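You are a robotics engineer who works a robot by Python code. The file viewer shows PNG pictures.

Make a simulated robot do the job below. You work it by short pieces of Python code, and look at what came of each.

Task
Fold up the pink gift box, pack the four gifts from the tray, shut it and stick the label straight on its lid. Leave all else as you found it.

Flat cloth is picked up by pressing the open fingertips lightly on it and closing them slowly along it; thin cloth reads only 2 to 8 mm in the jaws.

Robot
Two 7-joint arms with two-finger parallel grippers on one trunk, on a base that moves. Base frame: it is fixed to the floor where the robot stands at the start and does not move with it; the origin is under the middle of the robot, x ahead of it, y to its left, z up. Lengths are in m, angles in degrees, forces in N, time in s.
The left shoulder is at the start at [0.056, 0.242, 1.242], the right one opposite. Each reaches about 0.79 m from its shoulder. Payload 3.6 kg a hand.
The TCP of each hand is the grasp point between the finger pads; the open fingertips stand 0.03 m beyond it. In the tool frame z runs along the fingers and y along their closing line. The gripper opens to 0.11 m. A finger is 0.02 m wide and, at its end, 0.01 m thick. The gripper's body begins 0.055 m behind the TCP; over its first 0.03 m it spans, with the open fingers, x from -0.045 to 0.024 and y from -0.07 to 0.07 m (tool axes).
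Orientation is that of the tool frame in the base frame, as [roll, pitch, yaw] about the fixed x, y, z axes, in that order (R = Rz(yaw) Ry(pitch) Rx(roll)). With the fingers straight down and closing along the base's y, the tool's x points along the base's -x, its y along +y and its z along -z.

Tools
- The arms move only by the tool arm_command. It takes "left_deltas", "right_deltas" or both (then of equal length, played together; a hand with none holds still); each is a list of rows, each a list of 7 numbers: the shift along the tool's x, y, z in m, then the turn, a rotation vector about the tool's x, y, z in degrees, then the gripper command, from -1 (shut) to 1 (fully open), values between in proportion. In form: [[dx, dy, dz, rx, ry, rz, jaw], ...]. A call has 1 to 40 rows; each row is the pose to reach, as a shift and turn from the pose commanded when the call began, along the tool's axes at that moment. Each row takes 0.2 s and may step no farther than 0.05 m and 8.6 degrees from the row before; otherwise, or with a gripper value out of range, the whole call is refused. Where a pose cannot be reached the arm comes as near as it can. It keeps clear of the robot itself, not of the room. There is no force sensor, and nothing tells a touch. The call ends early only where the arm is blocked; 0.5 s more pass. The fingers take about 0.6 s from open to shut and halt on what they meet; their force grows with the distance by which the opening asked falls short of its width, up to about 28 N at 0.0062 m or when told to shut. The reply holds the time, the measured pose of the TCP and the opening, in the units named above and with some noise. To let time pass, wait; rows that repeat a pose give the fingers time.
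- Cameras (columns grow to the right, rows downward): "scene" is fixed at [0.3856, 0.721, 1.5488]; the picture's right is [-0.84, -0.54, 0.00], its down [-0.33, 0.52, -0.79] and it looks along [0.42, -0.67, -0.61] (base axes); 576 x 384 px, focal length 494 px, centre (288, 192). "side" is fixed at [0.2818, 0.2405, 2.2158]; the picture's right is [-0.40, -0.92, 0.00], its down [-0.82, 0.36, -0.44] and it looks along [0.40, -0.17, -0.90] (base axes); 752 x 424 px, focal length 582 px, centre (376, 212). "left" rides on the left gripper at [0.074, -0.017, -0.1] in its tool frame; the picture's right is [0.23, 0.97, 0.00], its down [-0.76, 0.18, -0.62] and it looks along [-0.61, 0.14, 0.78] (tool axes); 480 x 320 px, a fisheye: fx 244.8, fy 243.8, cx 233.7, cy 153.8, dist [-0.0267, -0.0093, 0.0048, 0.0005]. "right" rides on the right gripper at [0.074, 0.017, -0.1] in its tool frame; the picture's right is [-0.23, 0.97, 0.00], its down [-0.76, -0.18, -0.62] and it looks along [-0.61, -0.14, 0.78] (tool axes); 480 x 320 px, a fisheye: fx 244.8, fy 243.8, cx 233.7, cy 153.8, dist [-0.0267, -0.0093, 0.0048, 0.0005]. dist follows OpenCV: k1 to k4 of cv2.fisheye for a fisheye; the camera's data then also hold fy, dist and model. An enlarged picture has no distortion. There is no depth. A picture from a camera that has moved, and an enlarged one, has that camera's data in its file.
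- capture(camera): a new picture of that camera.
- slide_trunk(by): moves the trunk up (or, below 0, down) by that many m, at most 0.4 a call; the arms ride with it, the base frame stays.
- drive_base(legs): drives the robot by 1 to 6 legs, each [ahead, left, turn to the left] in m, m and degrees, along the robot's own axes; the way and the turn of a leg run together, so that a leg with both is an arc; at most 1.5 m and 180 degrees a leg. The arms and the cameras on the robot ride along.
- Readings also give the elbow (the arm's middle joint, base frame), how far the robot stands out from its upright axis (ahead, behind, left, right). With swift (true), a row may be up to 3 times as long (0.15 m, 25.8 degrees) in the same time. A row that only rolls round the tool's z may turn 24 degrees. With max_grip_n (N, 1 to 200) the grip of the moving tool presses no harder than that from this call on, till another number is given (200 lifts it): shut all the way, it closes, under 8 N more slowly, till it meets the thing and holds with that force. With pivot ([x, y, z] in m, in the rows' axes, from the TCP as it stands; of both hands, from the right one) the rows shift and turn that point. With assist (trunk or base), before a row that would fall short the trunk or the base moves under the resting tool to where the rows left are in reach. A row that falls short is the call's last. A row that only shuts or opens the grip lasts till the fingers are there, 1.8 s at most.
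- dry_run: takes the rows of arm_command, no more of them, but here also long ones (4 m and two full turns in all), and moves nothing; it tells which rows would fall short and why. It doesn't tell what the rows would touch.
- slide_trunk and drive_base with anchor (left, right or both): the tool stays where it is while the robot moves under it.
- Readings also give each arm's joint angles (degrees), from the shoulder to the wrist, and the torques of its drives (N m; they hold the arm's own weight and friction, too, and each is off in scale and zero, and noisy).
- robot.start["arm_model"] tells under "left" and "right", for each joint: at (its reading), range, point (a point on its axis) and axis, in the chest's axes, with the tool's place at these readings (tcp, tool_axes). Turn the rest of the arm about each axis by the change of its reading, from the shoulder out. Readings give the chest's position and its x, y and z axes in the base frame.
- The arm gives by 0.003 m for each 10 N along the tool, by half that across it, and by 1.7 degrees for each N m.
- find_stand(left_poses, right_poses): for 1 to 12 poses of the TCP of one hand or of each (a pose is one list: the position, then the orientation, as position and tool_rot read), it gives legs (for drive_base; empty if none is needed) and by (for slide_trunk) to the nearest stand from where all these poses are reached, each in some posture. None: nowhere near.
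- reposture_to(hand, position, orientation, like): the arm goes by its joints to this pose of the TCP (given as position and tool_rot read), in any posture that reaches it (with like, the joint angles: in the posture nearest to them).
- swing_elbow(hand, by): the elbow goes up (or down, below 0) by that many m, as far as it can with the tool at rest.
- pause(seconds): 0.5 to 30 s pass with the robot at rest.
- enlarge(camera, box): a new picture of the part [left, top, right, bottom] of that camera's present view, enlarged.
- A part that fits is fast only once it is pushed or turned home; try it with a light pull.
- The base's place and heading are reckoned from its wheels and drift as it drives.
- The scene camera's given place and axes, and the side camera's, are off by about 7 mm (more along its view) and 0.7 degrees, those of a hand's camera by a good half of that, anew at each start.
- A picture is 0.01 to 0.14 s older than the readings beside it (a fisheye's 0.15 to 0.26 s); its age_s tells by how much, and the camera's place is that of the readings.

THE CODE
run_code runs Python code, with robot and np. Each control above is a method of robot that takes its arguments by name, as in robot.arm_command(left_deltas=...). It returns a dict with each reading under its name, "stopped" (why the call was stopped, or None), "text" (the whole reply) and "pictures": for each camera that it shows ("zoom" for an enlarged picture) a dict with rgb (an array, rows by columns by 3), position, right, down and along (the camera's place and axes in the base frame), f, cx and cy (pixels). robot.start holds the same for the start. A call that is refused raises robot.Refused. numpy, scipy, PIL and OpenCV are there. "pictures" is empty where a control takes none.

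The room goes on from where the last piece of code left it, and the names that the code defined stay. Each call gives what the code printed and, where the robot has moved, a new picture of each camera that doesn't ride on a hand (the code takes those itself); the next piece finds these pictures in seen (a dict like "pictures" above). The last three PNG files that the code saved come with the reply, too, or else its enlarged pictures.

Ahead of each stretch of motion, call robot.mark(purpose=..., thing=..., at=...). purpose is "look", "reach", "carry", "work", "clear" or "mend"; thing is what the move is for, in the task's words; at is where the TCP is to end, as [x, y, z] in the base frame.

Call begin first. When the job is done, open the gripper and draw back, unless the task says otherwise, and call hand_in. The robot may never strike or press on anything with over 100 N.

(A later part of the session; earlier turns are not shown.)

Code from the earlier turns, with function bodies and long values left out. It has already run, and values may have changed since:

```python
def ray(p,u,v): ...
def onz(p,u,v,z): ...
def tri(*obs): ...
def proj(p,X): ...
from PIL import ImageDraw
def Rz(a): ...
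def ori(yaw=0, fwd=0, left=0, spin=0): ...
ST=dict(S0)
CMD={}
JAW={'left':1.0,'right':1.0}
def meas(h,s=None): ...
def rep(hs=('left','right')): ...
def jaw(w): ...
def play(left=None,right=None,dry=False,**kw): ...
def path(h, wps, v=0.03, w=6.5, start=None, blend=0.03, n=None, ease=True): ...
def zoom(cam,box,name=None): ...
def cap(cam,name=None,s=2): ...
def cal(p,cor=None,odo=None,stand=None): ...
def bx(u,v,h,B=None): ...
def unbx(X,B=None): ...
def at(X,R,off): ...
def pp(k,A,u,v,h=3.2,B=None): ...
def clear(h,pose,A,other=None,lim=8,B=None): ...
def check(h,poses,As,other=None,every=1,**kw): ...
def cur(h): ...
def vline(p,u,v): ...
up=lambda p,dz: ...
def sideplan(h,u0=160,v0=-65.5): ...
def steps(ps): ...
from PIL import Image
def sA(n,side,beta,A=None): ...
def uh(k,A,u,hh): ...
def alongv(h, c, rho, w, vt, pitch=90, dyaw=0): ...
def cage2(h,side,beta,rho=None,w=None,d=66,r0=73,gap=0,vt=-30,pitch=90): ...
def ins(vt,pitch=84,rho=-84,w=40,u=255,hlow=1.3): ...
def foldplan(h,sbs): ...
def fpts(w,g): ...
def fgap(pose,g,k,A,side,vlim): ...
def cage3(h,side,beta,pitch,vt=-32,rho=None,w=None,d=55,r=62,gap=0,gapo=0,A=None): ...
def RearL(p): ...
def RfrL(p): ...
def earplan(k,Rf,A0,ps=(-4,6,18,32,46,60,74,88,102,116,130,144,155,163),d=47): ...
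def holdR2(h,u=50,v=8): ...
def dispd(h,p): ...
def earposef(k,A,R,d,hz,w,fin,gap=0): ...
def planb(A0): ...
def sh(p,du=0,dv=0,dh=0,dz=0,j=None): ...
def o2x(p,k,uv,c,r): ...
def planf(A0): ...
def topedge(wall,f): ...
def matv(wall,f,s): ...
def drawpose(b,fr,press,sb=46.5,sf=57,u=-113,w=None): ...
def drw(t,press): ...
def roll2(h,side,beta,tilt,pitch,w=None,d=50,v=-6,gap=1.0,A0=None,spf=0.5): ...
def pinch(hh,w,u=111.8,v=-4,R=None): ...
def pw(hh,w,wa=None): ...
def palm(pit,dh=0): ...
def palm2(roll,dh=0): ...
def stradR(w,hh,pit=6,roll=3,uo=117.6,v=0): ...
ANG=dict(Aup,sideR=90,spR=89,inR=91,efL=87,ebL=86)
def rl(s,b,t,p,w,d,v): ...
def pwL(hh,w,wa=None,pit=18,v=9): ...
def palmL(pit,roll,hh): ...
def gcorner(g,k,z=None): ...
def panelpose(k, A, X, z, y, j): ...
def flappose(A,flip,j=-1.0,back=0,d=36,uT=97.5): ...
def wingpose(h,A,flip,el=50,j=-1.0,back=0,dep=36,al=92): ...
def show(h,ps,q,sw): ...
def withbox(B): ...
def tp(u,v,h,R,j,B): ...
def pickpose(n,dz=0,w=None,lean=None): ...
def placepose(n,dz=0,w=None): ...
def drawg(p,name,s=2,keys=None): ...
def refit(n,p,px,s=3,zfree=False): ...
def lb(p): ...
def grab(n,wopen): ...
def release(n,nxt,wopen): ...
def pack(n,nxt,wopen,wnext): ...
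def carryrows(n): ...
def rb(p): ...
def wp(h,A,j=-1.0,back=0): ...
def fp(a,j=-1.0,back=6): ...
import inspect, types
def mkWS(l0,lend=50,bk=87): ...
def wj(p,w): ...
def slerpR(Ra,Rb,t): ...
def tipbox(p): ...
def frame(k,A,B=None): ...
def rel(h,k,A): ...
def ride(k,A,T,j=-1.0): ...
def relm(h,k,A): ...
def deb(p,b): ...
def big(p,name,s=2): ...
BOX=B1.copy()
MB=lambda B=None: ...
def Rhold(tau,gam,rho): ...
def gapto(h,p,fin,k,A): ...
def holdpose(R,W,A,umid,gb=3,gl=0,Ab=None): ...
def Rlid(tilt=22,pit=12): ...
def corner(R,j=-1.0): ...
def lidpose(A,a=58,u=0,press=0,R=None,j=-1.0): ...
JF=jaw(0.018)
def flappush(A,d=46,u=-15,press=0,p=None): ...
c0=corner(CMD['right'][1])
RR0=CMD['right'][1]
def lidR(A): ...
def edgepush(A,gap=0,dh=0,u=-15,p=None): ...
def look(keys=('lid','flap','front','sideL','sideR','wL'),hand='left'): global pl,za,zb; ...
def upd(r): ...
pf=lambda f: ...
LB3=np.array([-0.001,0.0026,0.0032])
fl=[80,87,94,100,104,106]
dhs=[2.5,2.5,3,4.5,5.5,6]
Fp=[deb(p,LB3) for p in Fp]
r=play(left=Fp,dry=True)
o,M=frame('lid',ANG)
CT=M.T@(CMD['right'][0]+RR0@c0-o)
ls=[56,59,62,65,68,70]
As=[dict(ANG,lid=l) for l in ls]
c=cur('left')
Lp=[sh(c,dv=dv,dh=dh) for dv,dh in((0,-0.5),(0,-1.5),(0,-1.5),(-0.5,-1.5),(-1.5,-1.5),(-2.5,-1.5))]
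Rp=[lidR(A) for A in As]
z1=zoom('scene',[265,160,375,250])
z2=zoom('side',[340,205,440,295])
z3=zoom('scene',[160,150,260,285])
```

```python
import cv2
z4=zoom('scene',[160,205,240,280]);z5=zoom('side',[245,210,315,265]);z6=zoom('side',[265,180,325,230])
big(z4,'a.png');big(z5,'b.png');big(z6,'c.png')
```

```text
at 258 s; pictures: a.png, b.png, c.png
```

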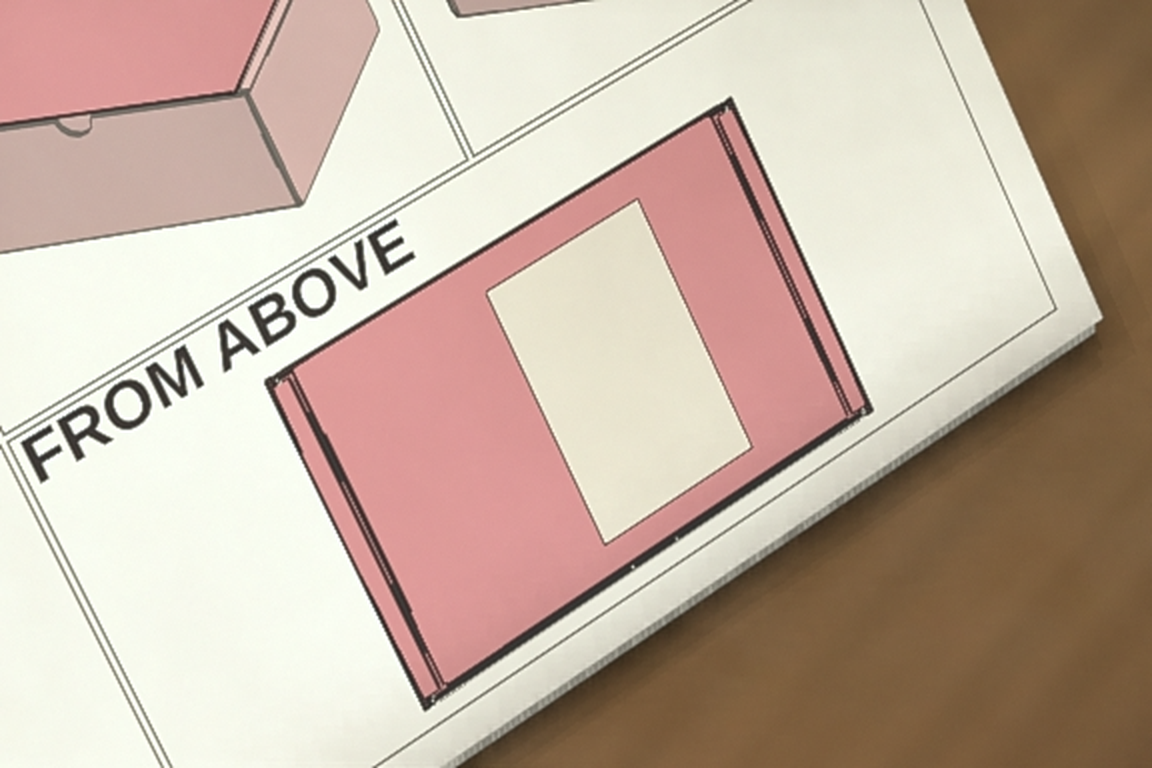

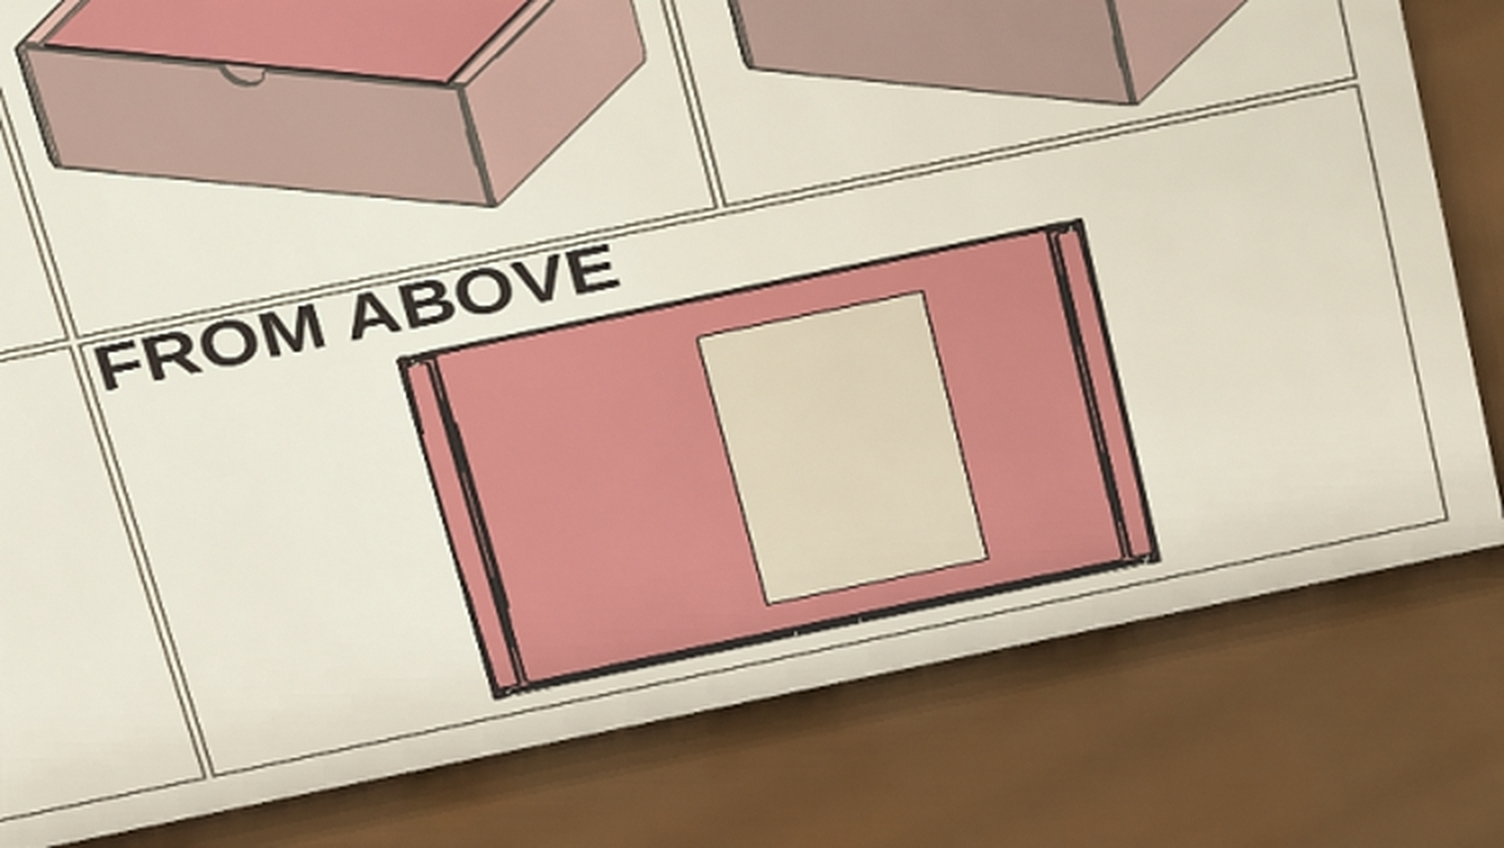

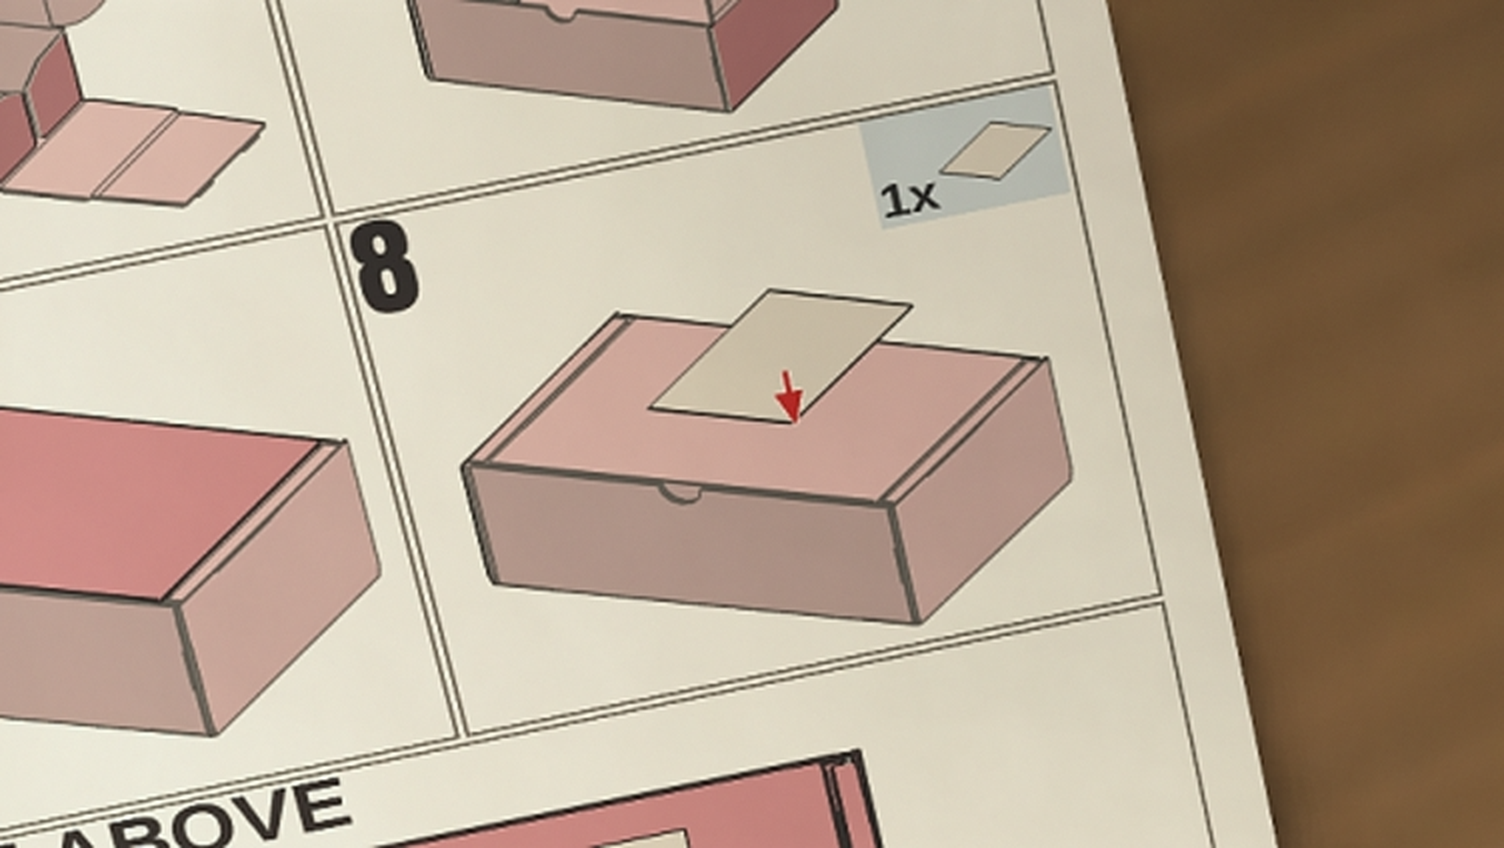

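```python
dst=np.float32([(-114.7,73.4),(114.7,73.4),(114.7,-73.4),(-114.7,-73.4)])
for src,lab in(([(266,382),(732,98),(872,411),(426,709)],[(486,292),(637,198),(752,447),(605,545)]),([(399,359),(1082,220),(1158,560),(495,697)],[(698,338),(923,291),(988,558),(767,605)])):
    Hm=cv2.getPerspectiveTransform(np.float32(src),dst);L=cv2.perspectiveTransform(np.float32([lab]),Hm)[0];print(L.round(1),L.mean(0).round(1))
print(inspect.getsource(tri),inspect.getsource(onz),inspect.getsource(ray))
cs1=[(348,322),(499,159),(921,303),(785,480)];cs2=[(519,331),(789,214),(992,593),(717,719)]
q1,q2=cal(z1),cal(z2)
LAB=[]
for a,b in zip(cs1,cs2):
    try: print(tri([(q1,(a[0]/2-.25,a[1]/2-.25)),(q2,(b[0]/2-.25,b[1]/2-.25))]))
    except Exception as e: print(e)
```

```text
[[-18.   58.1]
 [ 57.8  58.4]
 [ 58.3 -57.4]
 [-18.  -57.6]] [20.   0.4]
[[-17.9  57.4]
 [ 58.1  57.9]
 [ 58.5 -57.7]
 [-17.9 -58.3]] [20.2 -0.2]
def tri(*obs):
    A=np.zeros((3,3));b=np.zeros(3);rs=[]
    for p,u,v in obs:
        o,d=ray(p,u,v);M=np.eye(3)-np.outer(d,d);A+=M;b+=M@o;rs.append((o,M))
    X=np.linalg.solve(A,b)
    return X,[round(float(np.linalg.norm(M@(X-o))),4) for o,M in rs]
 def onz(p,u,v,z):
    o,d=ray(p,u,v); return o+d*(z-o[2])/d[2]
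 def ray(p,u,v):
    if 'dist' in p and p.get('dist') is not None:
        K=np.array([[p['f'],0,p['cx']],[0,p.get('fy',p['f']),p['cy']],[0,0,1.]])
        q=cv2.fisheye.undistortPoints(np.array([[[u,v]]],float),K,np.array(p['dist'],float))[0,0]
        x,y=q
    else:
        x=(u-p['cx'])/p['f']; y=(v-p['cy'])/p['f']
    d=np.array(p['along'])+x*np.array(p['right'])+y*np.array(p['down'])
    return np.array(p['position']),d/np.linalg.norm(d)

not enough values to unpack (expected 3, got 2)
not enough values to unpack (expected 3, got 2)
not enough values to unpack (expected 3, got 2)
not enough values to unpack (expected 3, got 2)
at 258 s; pictures: none, as the robot has not moved
```

```python
LAB=[]
for a,b in zip(cs1,cs2):
    X,e=tri((q1,a[0]/2-.25,a[1]/2-.25),(q2,b[0]/2-.25,b[1]/2-.25));LAB.append(X);print(X,e)
LAB=np.array(LAB);ax=LAB[:2].mean(0)-LAB[2:].mean(0);hd=np.degrees(np.arctan2(ax[1],ax[0]));print(np.linalg.norm(ax),hd,np.linalg.norm(LAB[0]-LAB[1]),np.linalg.norm(LAB[2]-LAB[3]))
NE=LAB[2:].mean(0)
print('peel bar',tri((q1,668/2,474/2),(q2,631/2,656/2)),tri((q1,847/2,247/2),(q2,990/2,491/2)))
pl=cap('left');q=cal(pl);print(proj(q,LAB)*2);big(pl,'l.png')
def Rlab(yaw,p): return ori(yaw,90-p,0,-90)
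Rl=Rlab(hd,2);print(Rl.round(2))
def labpose(bite,w,dz=0,NE_=None,R=None):
    R=Rl if R is None else R;N=NE if NE_ is None else NE_
    return at(N+Rz(hd)@[bite/1000,0,dz/1000],R,[0,0,0.03]),R,(jaw(w/1000) if w else -1.0)
c=(meas('left')[0],CMD['left'][1],JF)
pre=labpose(-22,24,dz=1)
w1=sh(c,dz=-26,dh=6);w2=(at([0.635,-0.08,0.972],slerpR(c[1],Rl,0.7),[0,0,0.03]),slerpR(c[1],Rl,0.7),pre[2]);w3=labpose(-32,24,dz=10)
Lp=path('left',[w1,w2,w3,pre],start=c,v=0.025,w=8,blend=0.02);print(len(Lp))
check('left',Lp,dict(ANG,lid=80,flap=95),other=cur('right'),lim=14)
Lpc=[deb(p,LB3) for p in Lp];play(left=Lpc+[deb(labpose(18,24),LB3)],dry=True)
```

```text
[0.7933 0.0494 0.9359] [0.0002, 0.0002]
[ 0.7952 -0.0262  0.9364] [0.0001, 0.0001]
[ 0.6817 -0.0296  0.9355] [0.0001, 0.0001]
[0.6796 0.0459 0.9352] [0.0, 0.0]
0.11363716098109013 1.740983569530901 0.07567991637087297 0.0755298420600114
peel bar (array([0.7027, 0.0585, 0.9356]), [0.0, 0.0]) (array([ 0.7064, -0.0409,  0.9349]), [0.0001, 0.0001])
[[884.3456 265.0027]
 [803.9151 224.5791]
 [901.5927 305.884 ]
 [981.4513 351.3472]]
[[-0.03  0.03  1.  ]
 [ 1.    0.    0.03]
 [-0.    1.   -0.03]]
15
l 0 {'f+/front': 10.8, 'f+/flap': 13.7, 'f-/front': 10.8, 'f-/flap': 13.7}
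l 14 {'f-/disp': 19.4}
every row is in reach
at 258 s; pictures: scene, side, l.png
```

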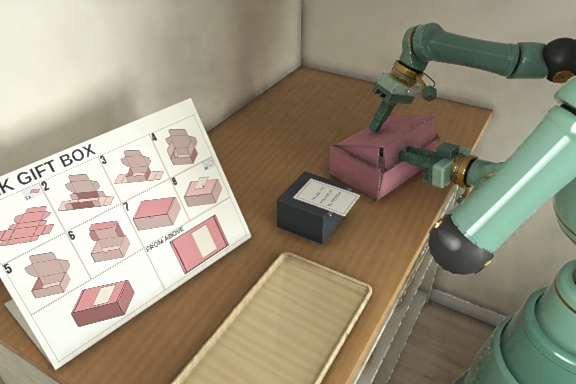

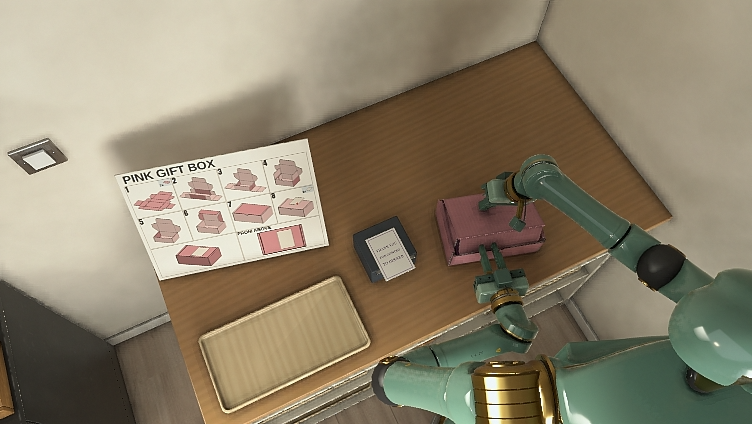

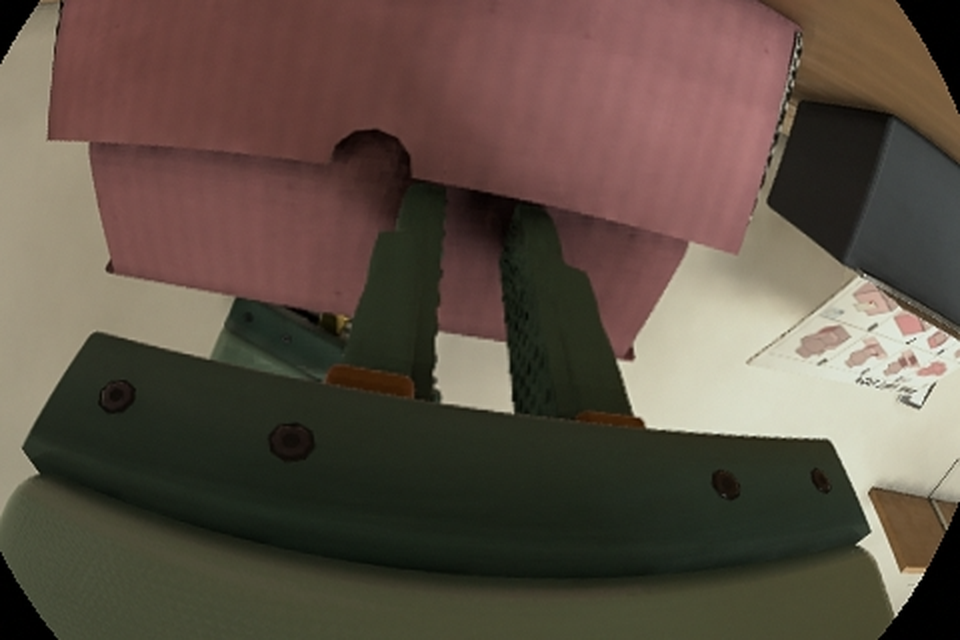

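```python
ls=[70.5,73,76,79,82,85,88,90,91.5];Rp=[lidR(dict(ANG,lid=l)) for l in ls]
robot.mark(purpose='work',thing='lid of the gift box',at=Rp[-1][0].tolist())
play(left=Lpc,right=Rp);rep();ANG.update(lid=87,flap=88);look()
```

```text
left P [0.6286 0.0074 0.9367] err mm [-1.1  3.4  2.5] rot err [ 0.3 -0.2  0.4] open 0.023 
    q [  18.   59.  -86.  114.  -23. -118.   72.] elb [0.4533, 0.2279, 1.1183] tq [5.3, 6.66, 2.3, 4.84, -0.7, -1.08, -0.01]
right P [ 0.7351 -0.2429  0.9705] err mm [-2.   1.8  1. ] rot err [-0.1 -0.2  0.2] open 0.0 
    q [ 55. -16. -49.  51.  62. -87.  69.] elb [0.4206, -0.4237, 1.1344] tq [15.24, -5.67, 1.7, 3.09, 0.03, -0.43, -0.01]
at 262 s; pictures: scene, side, a.png, b.png, ol.png
```

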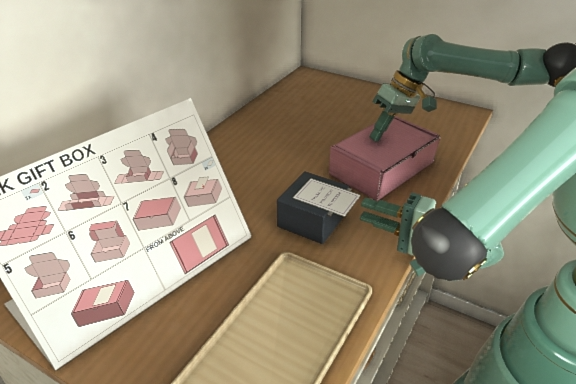

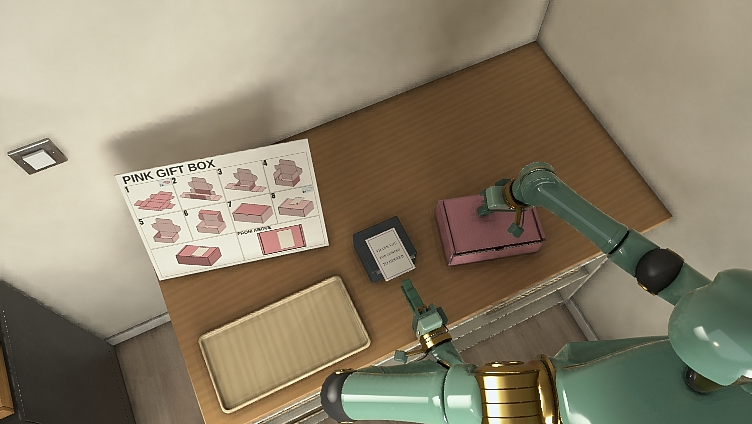

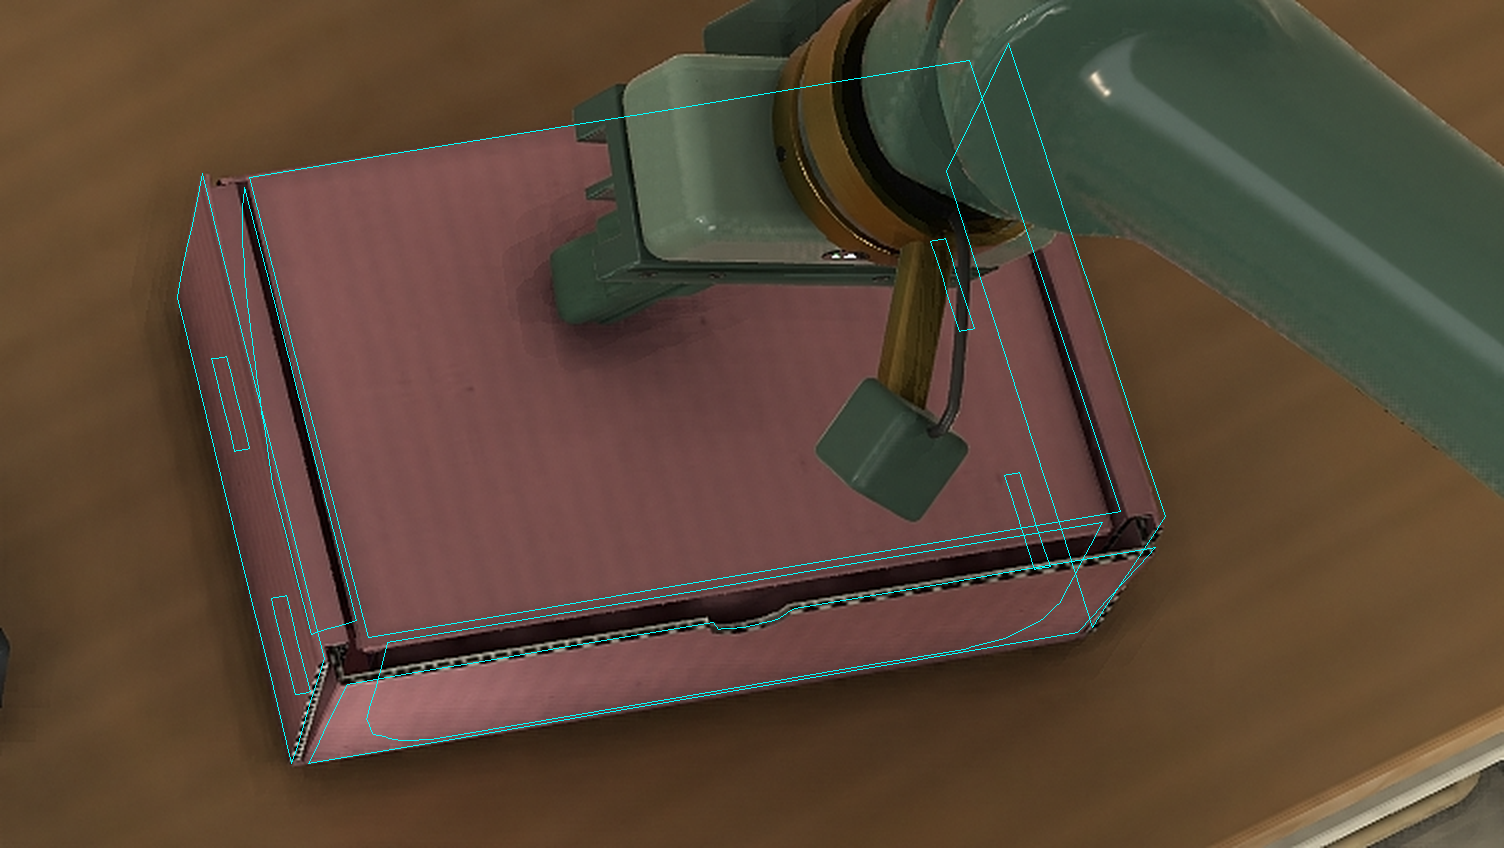

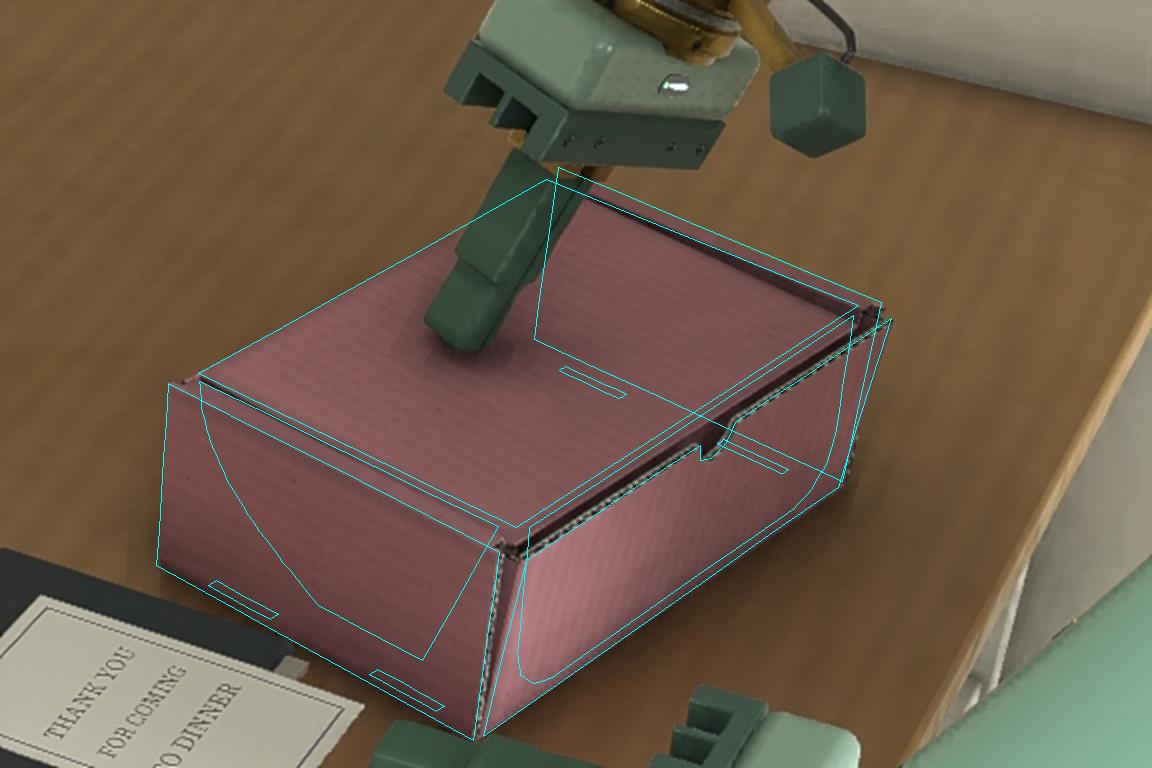

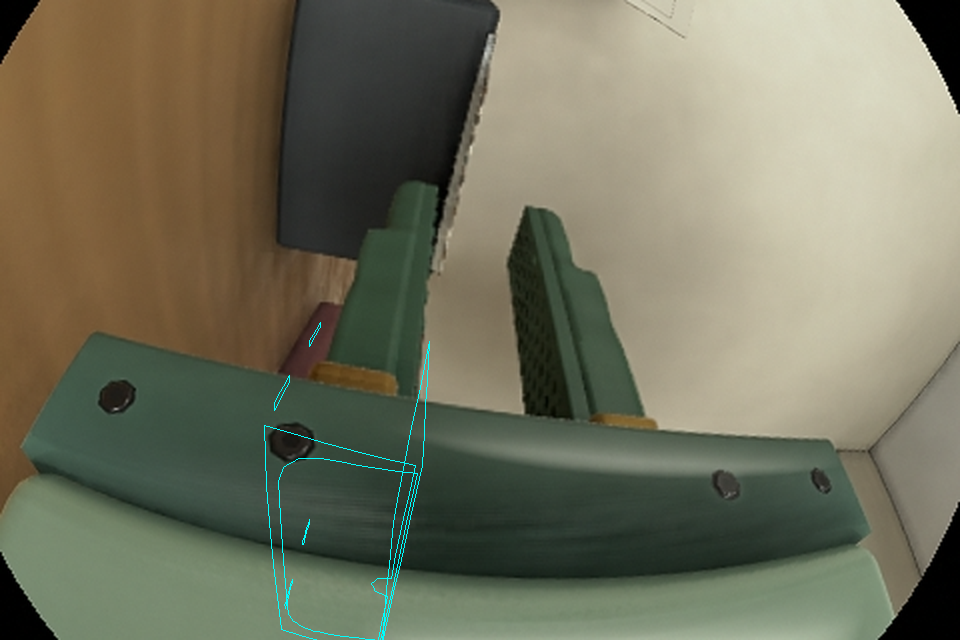

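```python
zl=zoom('left',[170,0,320,160]);q=cal(zl)
I=Image.fromarray(zl['rgb']).resize((zl['rgb'].shape[1]*2,zl['rgb'].shape[0]*2),Image.LANCZOS);d=ImageDraw.Draw(I)
def dl(d,q,X,col=(0,255,255),s=2): d.line([tuple((a+0.5)*s-0.5) for a in proj(q,np.array(X))],fill=col,width=1)
dl(d,q,list(LAB)+[LAB[0]])
P,R=meas('left');w=ST['left_opening']/2
for s in(-1,1): dl(d,q,[P+R@[0.01,s*w,-0.03],P+R@[0.01,s*w,0.03],P+R@[-0.01,s*w,0.03],P+R@[-0.01,s*w,-0.03]],(255,255,0))
I.save('l.png');print(P+R@[0,0,0.03],NE,I.size)
```

```text
[0.6586 0.0085 0.9358] [0.6807 0.0081 0.9354] (960, 960)
at 262 s; pictures: l.png
```

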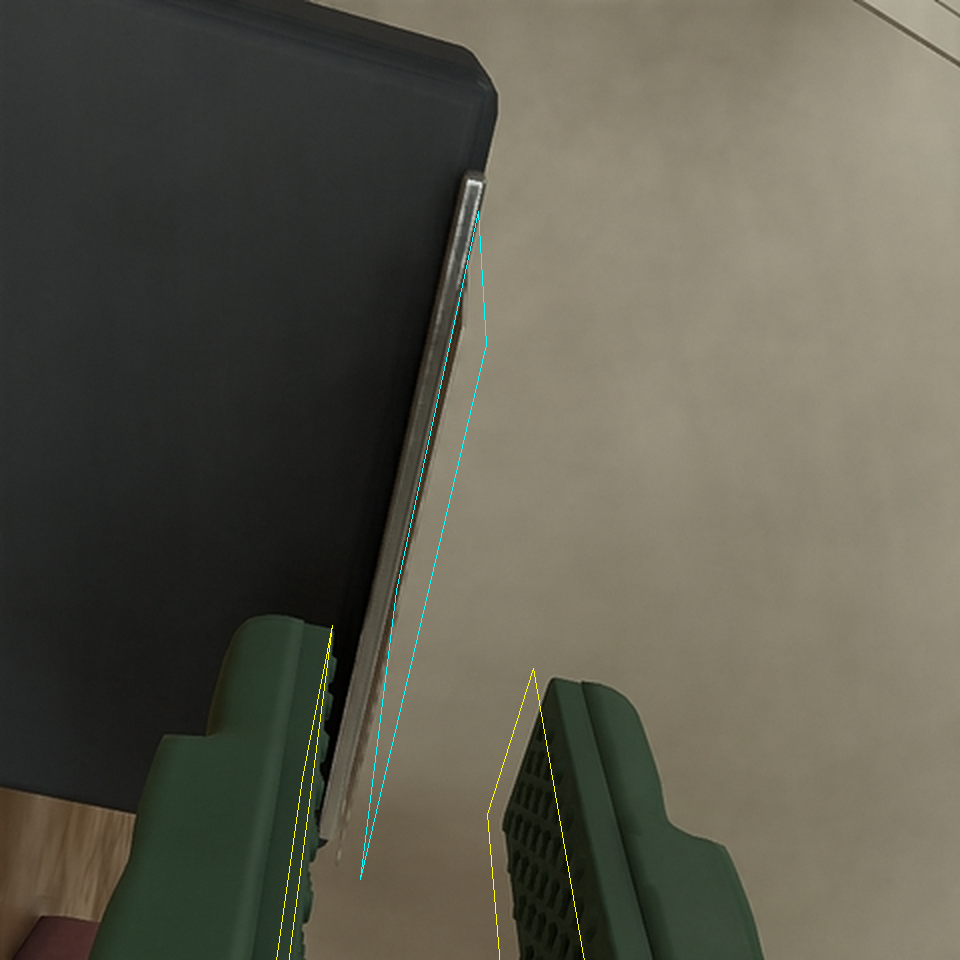

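```python
bL0=meas('left')[0]-CMD['left'][0]
NE2=NE+[0.0005,0.0013,-0.0039]
g=labpose(17,20,NE_=NE2);m=labpose(-8,22,NE_=NE2)
print(clear('left',g,ANG,lim=20))
Lp=[deb(p,bL0) for p in path('left',[m,g],start=(meas('left')[0],CMD['left'][1],JAW['left']),v=0.012,blend=0.004)]
Rpr=ori(BOX[2],13,0,0);JP=jaw(0.028)
c=cur('right');wait=rb(tp(142,32,122,Rpr,JP,None))
Rp=path('right',[sh(c,dh=22,du=8,j=jaw(0.006)),wait],v=0.026,w=6,blend=0.015)
print(len(Lp),len(Rp));check('right',Rp,dict(ANG,lid=89),lim=10)
robot.mark(purpose='reach',thing='label',at=g[0].tolist())
Lp=path('left',[deb(m,bL0),deb(g,bL0)],v=0.012,blend=0.004,n=len(Rp))
play(left=Lp,right=Rp)
rep();ANG.update(lid=89);look()
```

```text
{'f+/disp': 2.5, 'f-/disp': 0.0, 'body/table': 12.5}
5 9
r 0 {'f-/lid': 8.1}
left P [0.6696 0.0088 0.9346] err mm [0.3 3.2 4.6] rot err [ 0.3 -0.2  0.4] open 0.02 
    q [  22.   59.  -85.  110.  -23. -111.   70.] elb [0.4661, 0.2237, 1.1279] tq [6.78, 7.77, 2.34, 4.18, -0.69, -1.04, 0.08]
right P [ 0.7114 -0.3957  1.0117] err mm [-1.7  0.3  0.5] rot err [-0.1  0.1  0.1] open 0.0278 
    q [  56.   -3.  -47.   69.   69. -122.   81.] elb [0.4125, -0.4997, 1.1293] tq [19.67, -4.27, 3.83, 3.49, -0.13, -0.17, -0.02]
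at 264 s; pictures: scene, side, a.png, b.png, ol.png
```

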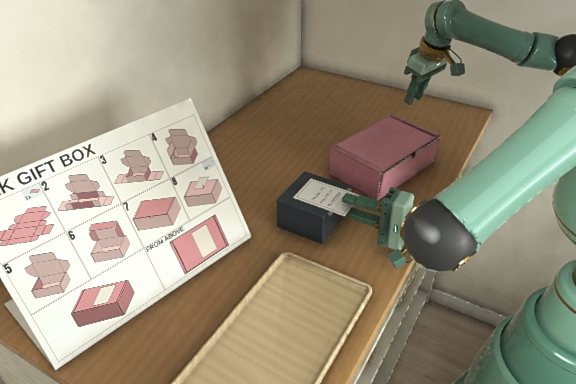

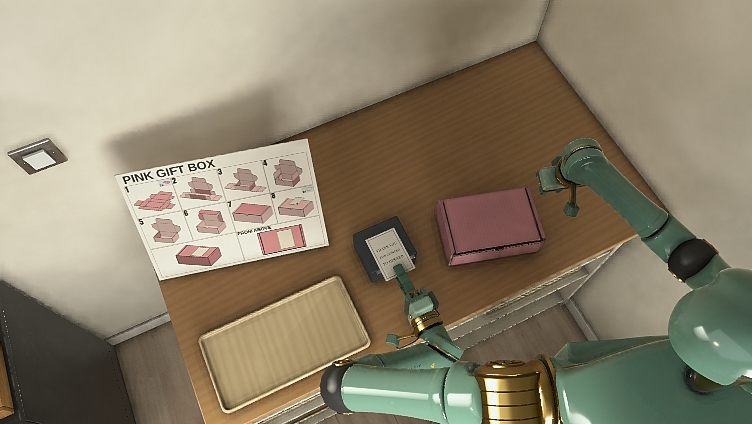

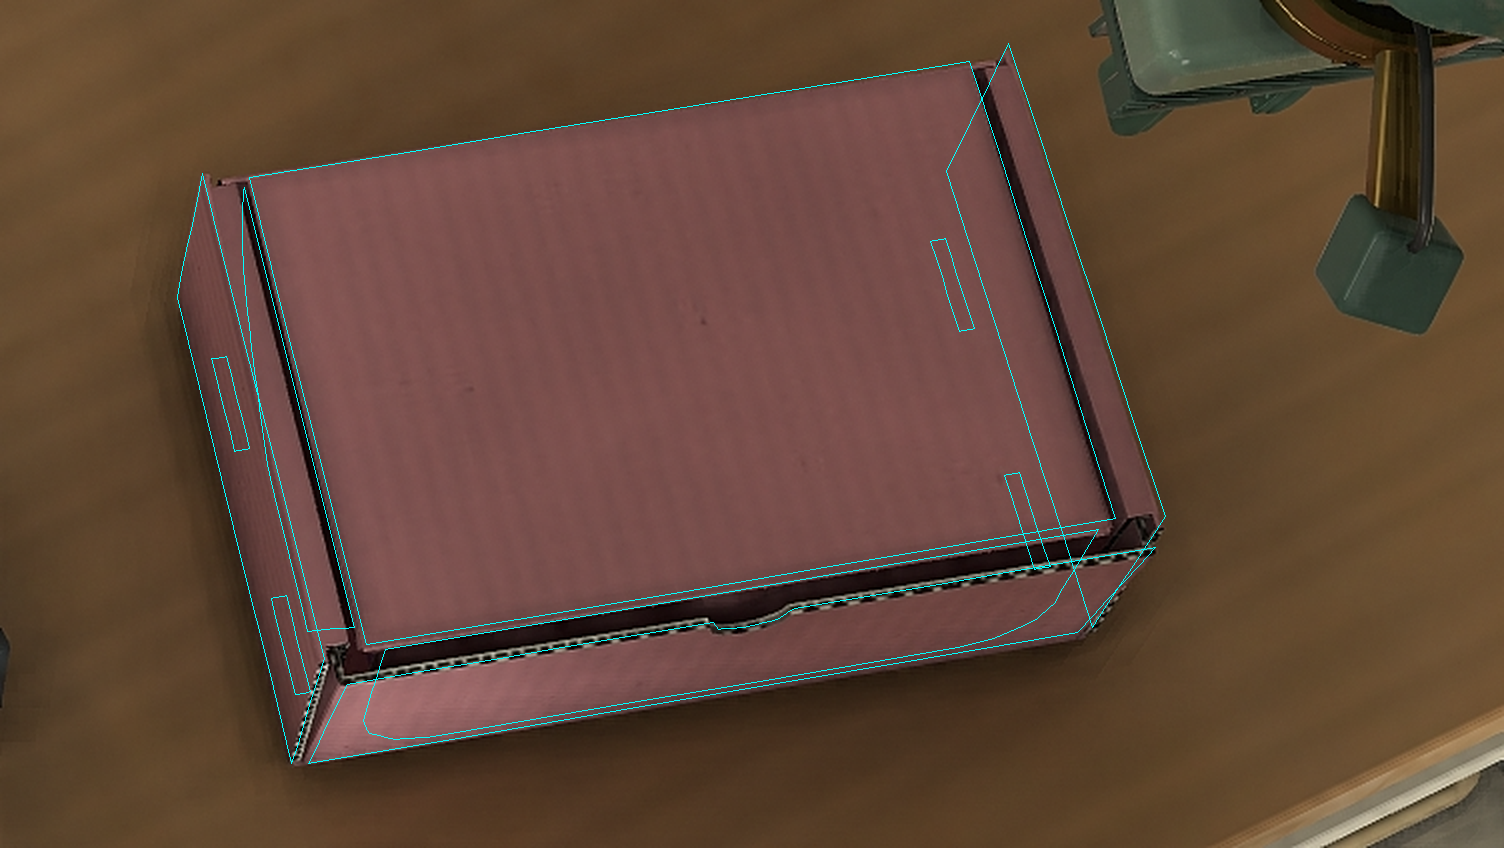

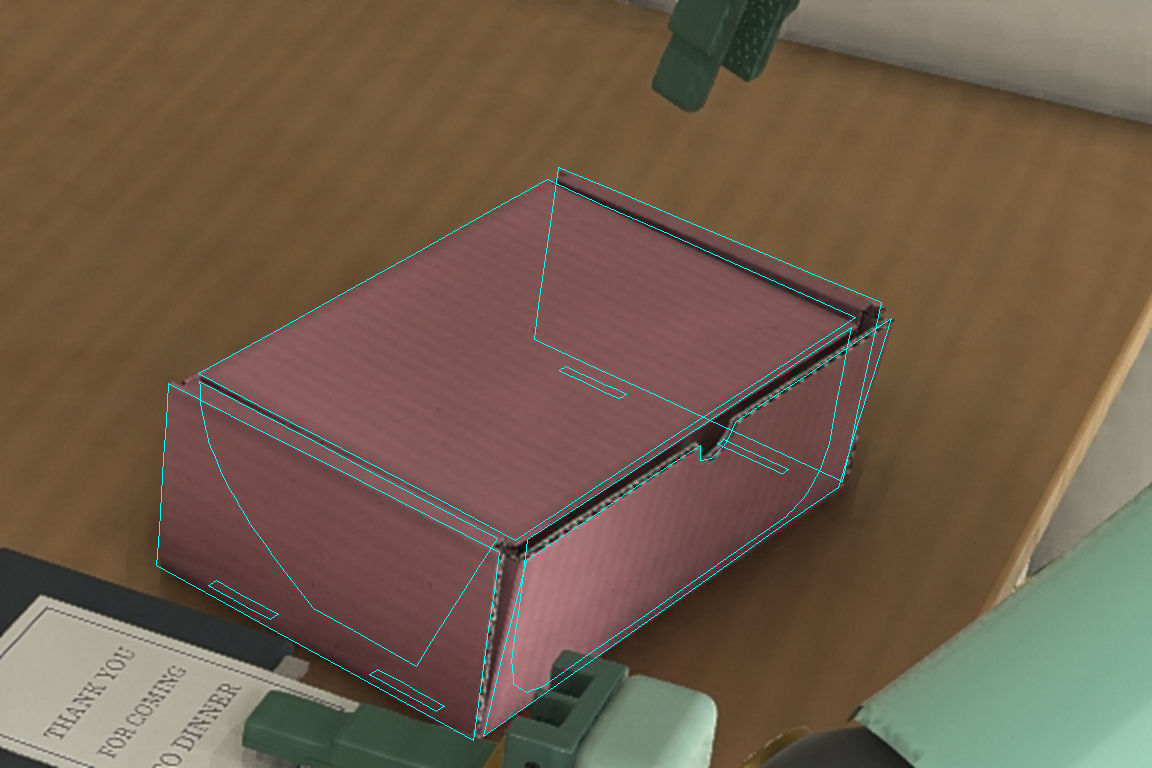

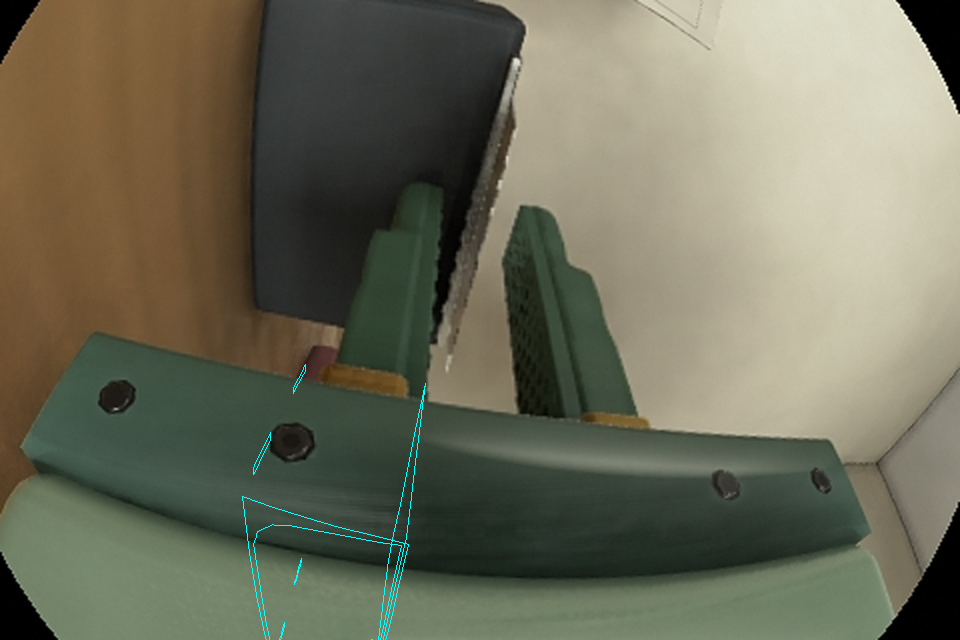

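```python
c=cur('left');g=(c[0]+[0,0,-0.002],c[1],jaw(0.008))
play(left=[g,(g[0],g[1],-1.0)],max_grip_n=22)
rep(('left',));GL=meas('left')
z1=zoom('scene',[265,160,385,250]);z2=zoom('side',[340,205,440,295]);big(z1,'a.png');big(z2,'b.png');pl=cap('left');big(pl,'l.png')
```

```text
left P [0.668  0.0078 0.9363] err mm [-1.3  2.2  8.3] rot err [ 0.1 -1.1  0.6] open 0.0004 
    q [  22.   58.  -85.  109.  -24. -111.   71.] elb [0.4649, 0.2249, 1.1224] tq [3.57, 6.32, 0.34, 2.65, 0.75, 0.69, -0.08]
at 265 s; pictures: scene, side, a.png, b.png, l.png
```

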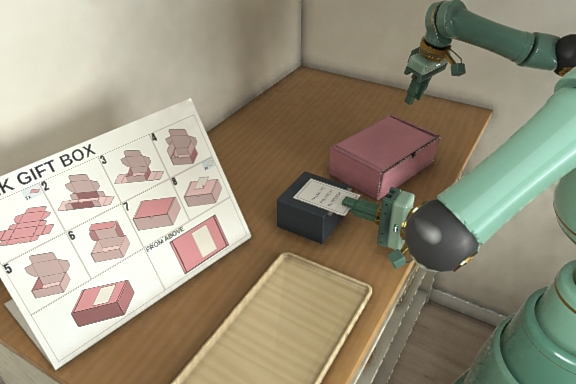

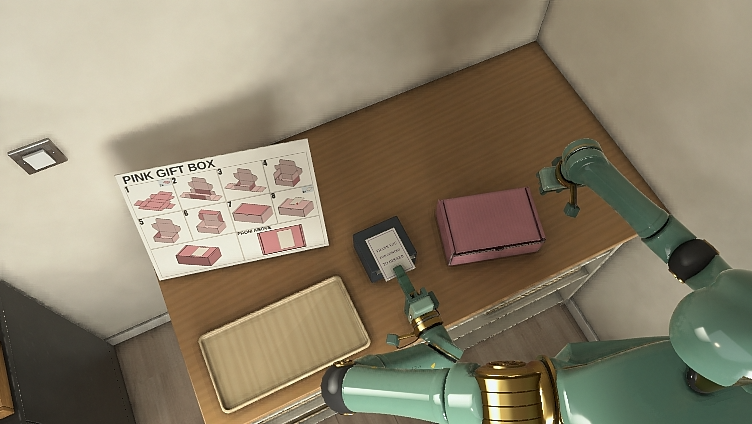

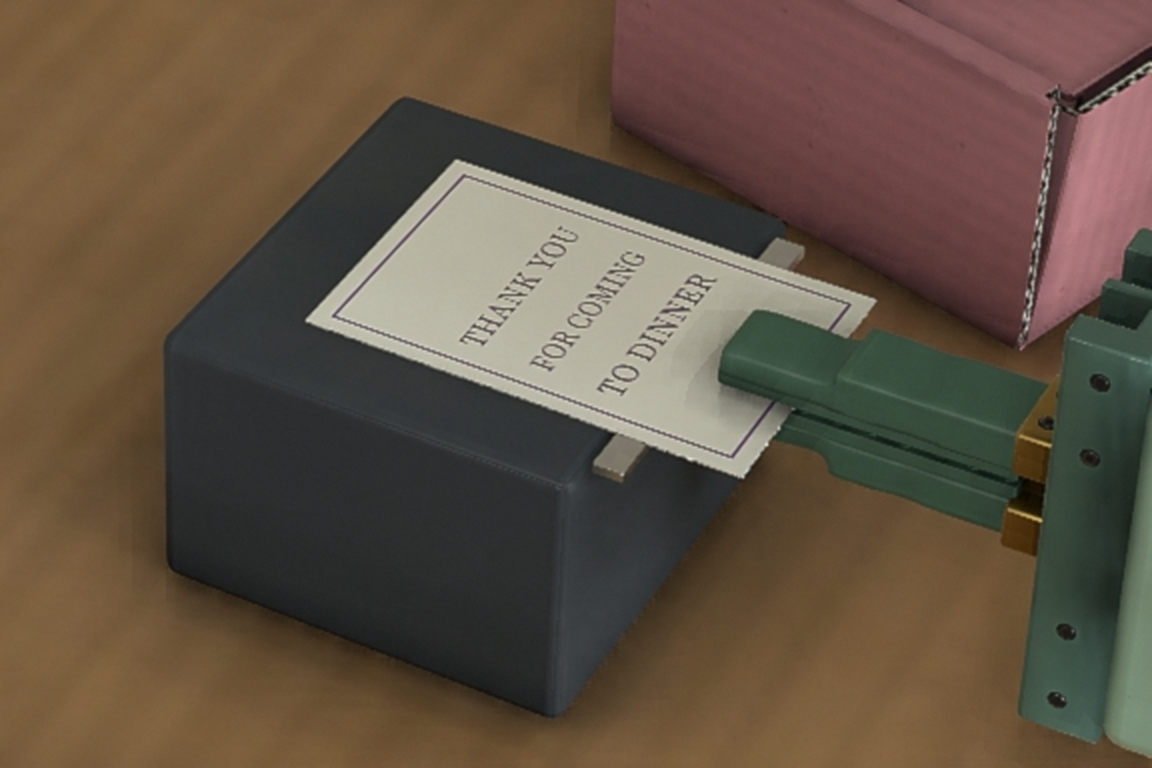

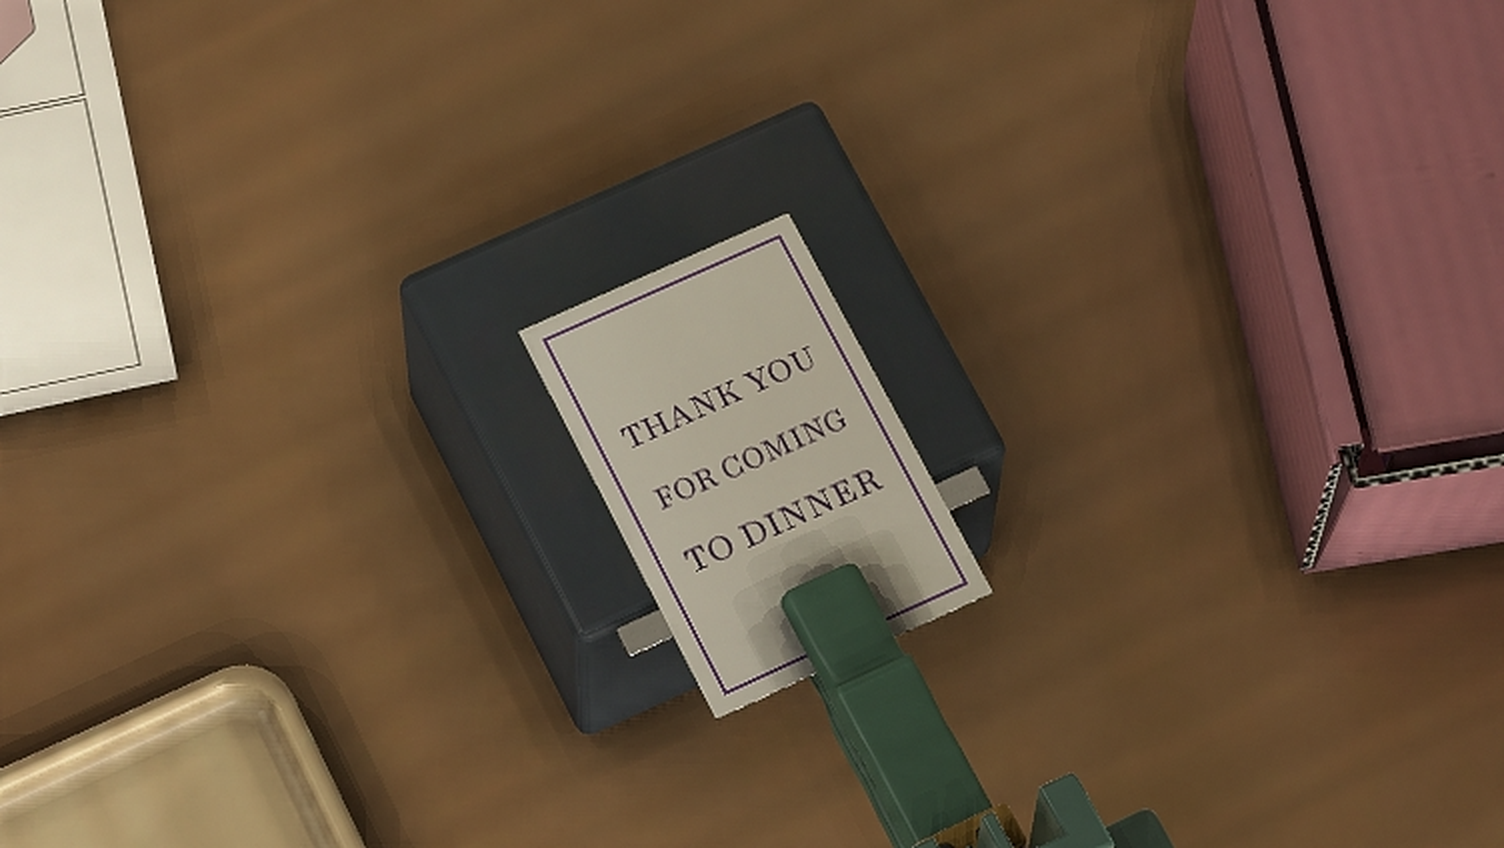

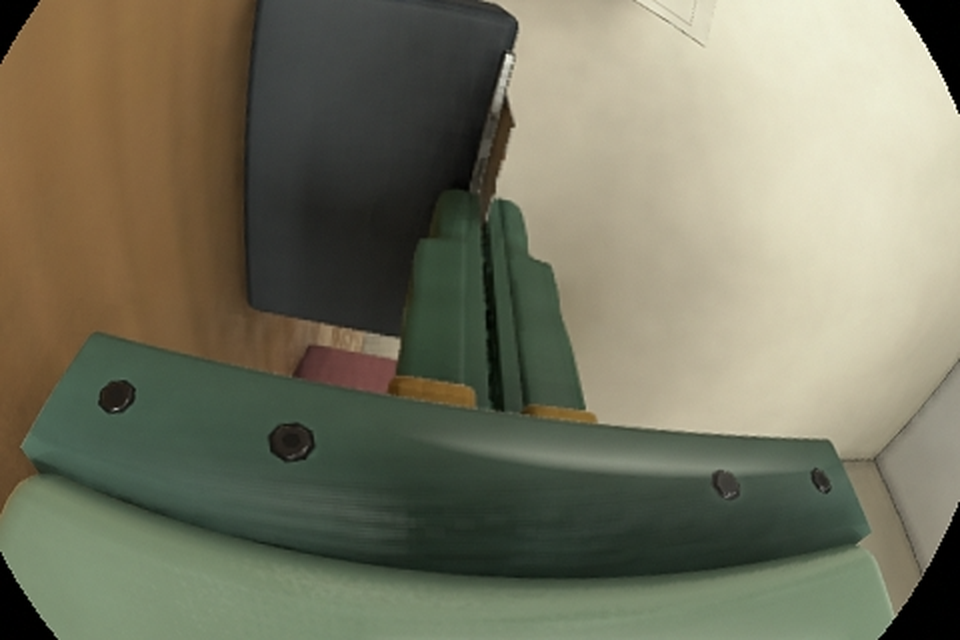

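```python
c=cur('left');tipc=c[0]+c[1]@[0,0,0.03]
def peel(dz,back,p):
    R=Rlab(hd,p);return at(tipc+Rz(hd)@[-back/1000,0,dz/1000],R,[0,0,0.03]),R,-1.0
Lp=[peel(4,0,2),peel(8,2,3),peel(13,5,5),peel(17,8,6)]
robot.mark(purpose='work',thing='label',at=Lp[-1][0].tolist())
play(left=Lp);rep(('left',))
z1=zoom('scene',[265,155,385,245]);z2=zoom('side',[340,205,440,295]);big(z1,'a.png');big(z2,'b.png');pl=cap('left');big(pl,'l.png')
```

```text
left P [0.6605 0.0072 0.9512] err mm [-0.9  1.8  4.1] rot err [ 0.3 -0.3  0.4] open 0.0004 
    q [  24.   62.  -86.  117.  -18. -111.   67.] elb [0.47, 0.2351, 1.1401] tq [5.82, 7.99, 2.71, 4.17, -0.88, -1.04, 0.03]
at 266 s; pictures: scene, side, a.png, b.png, l.png
```

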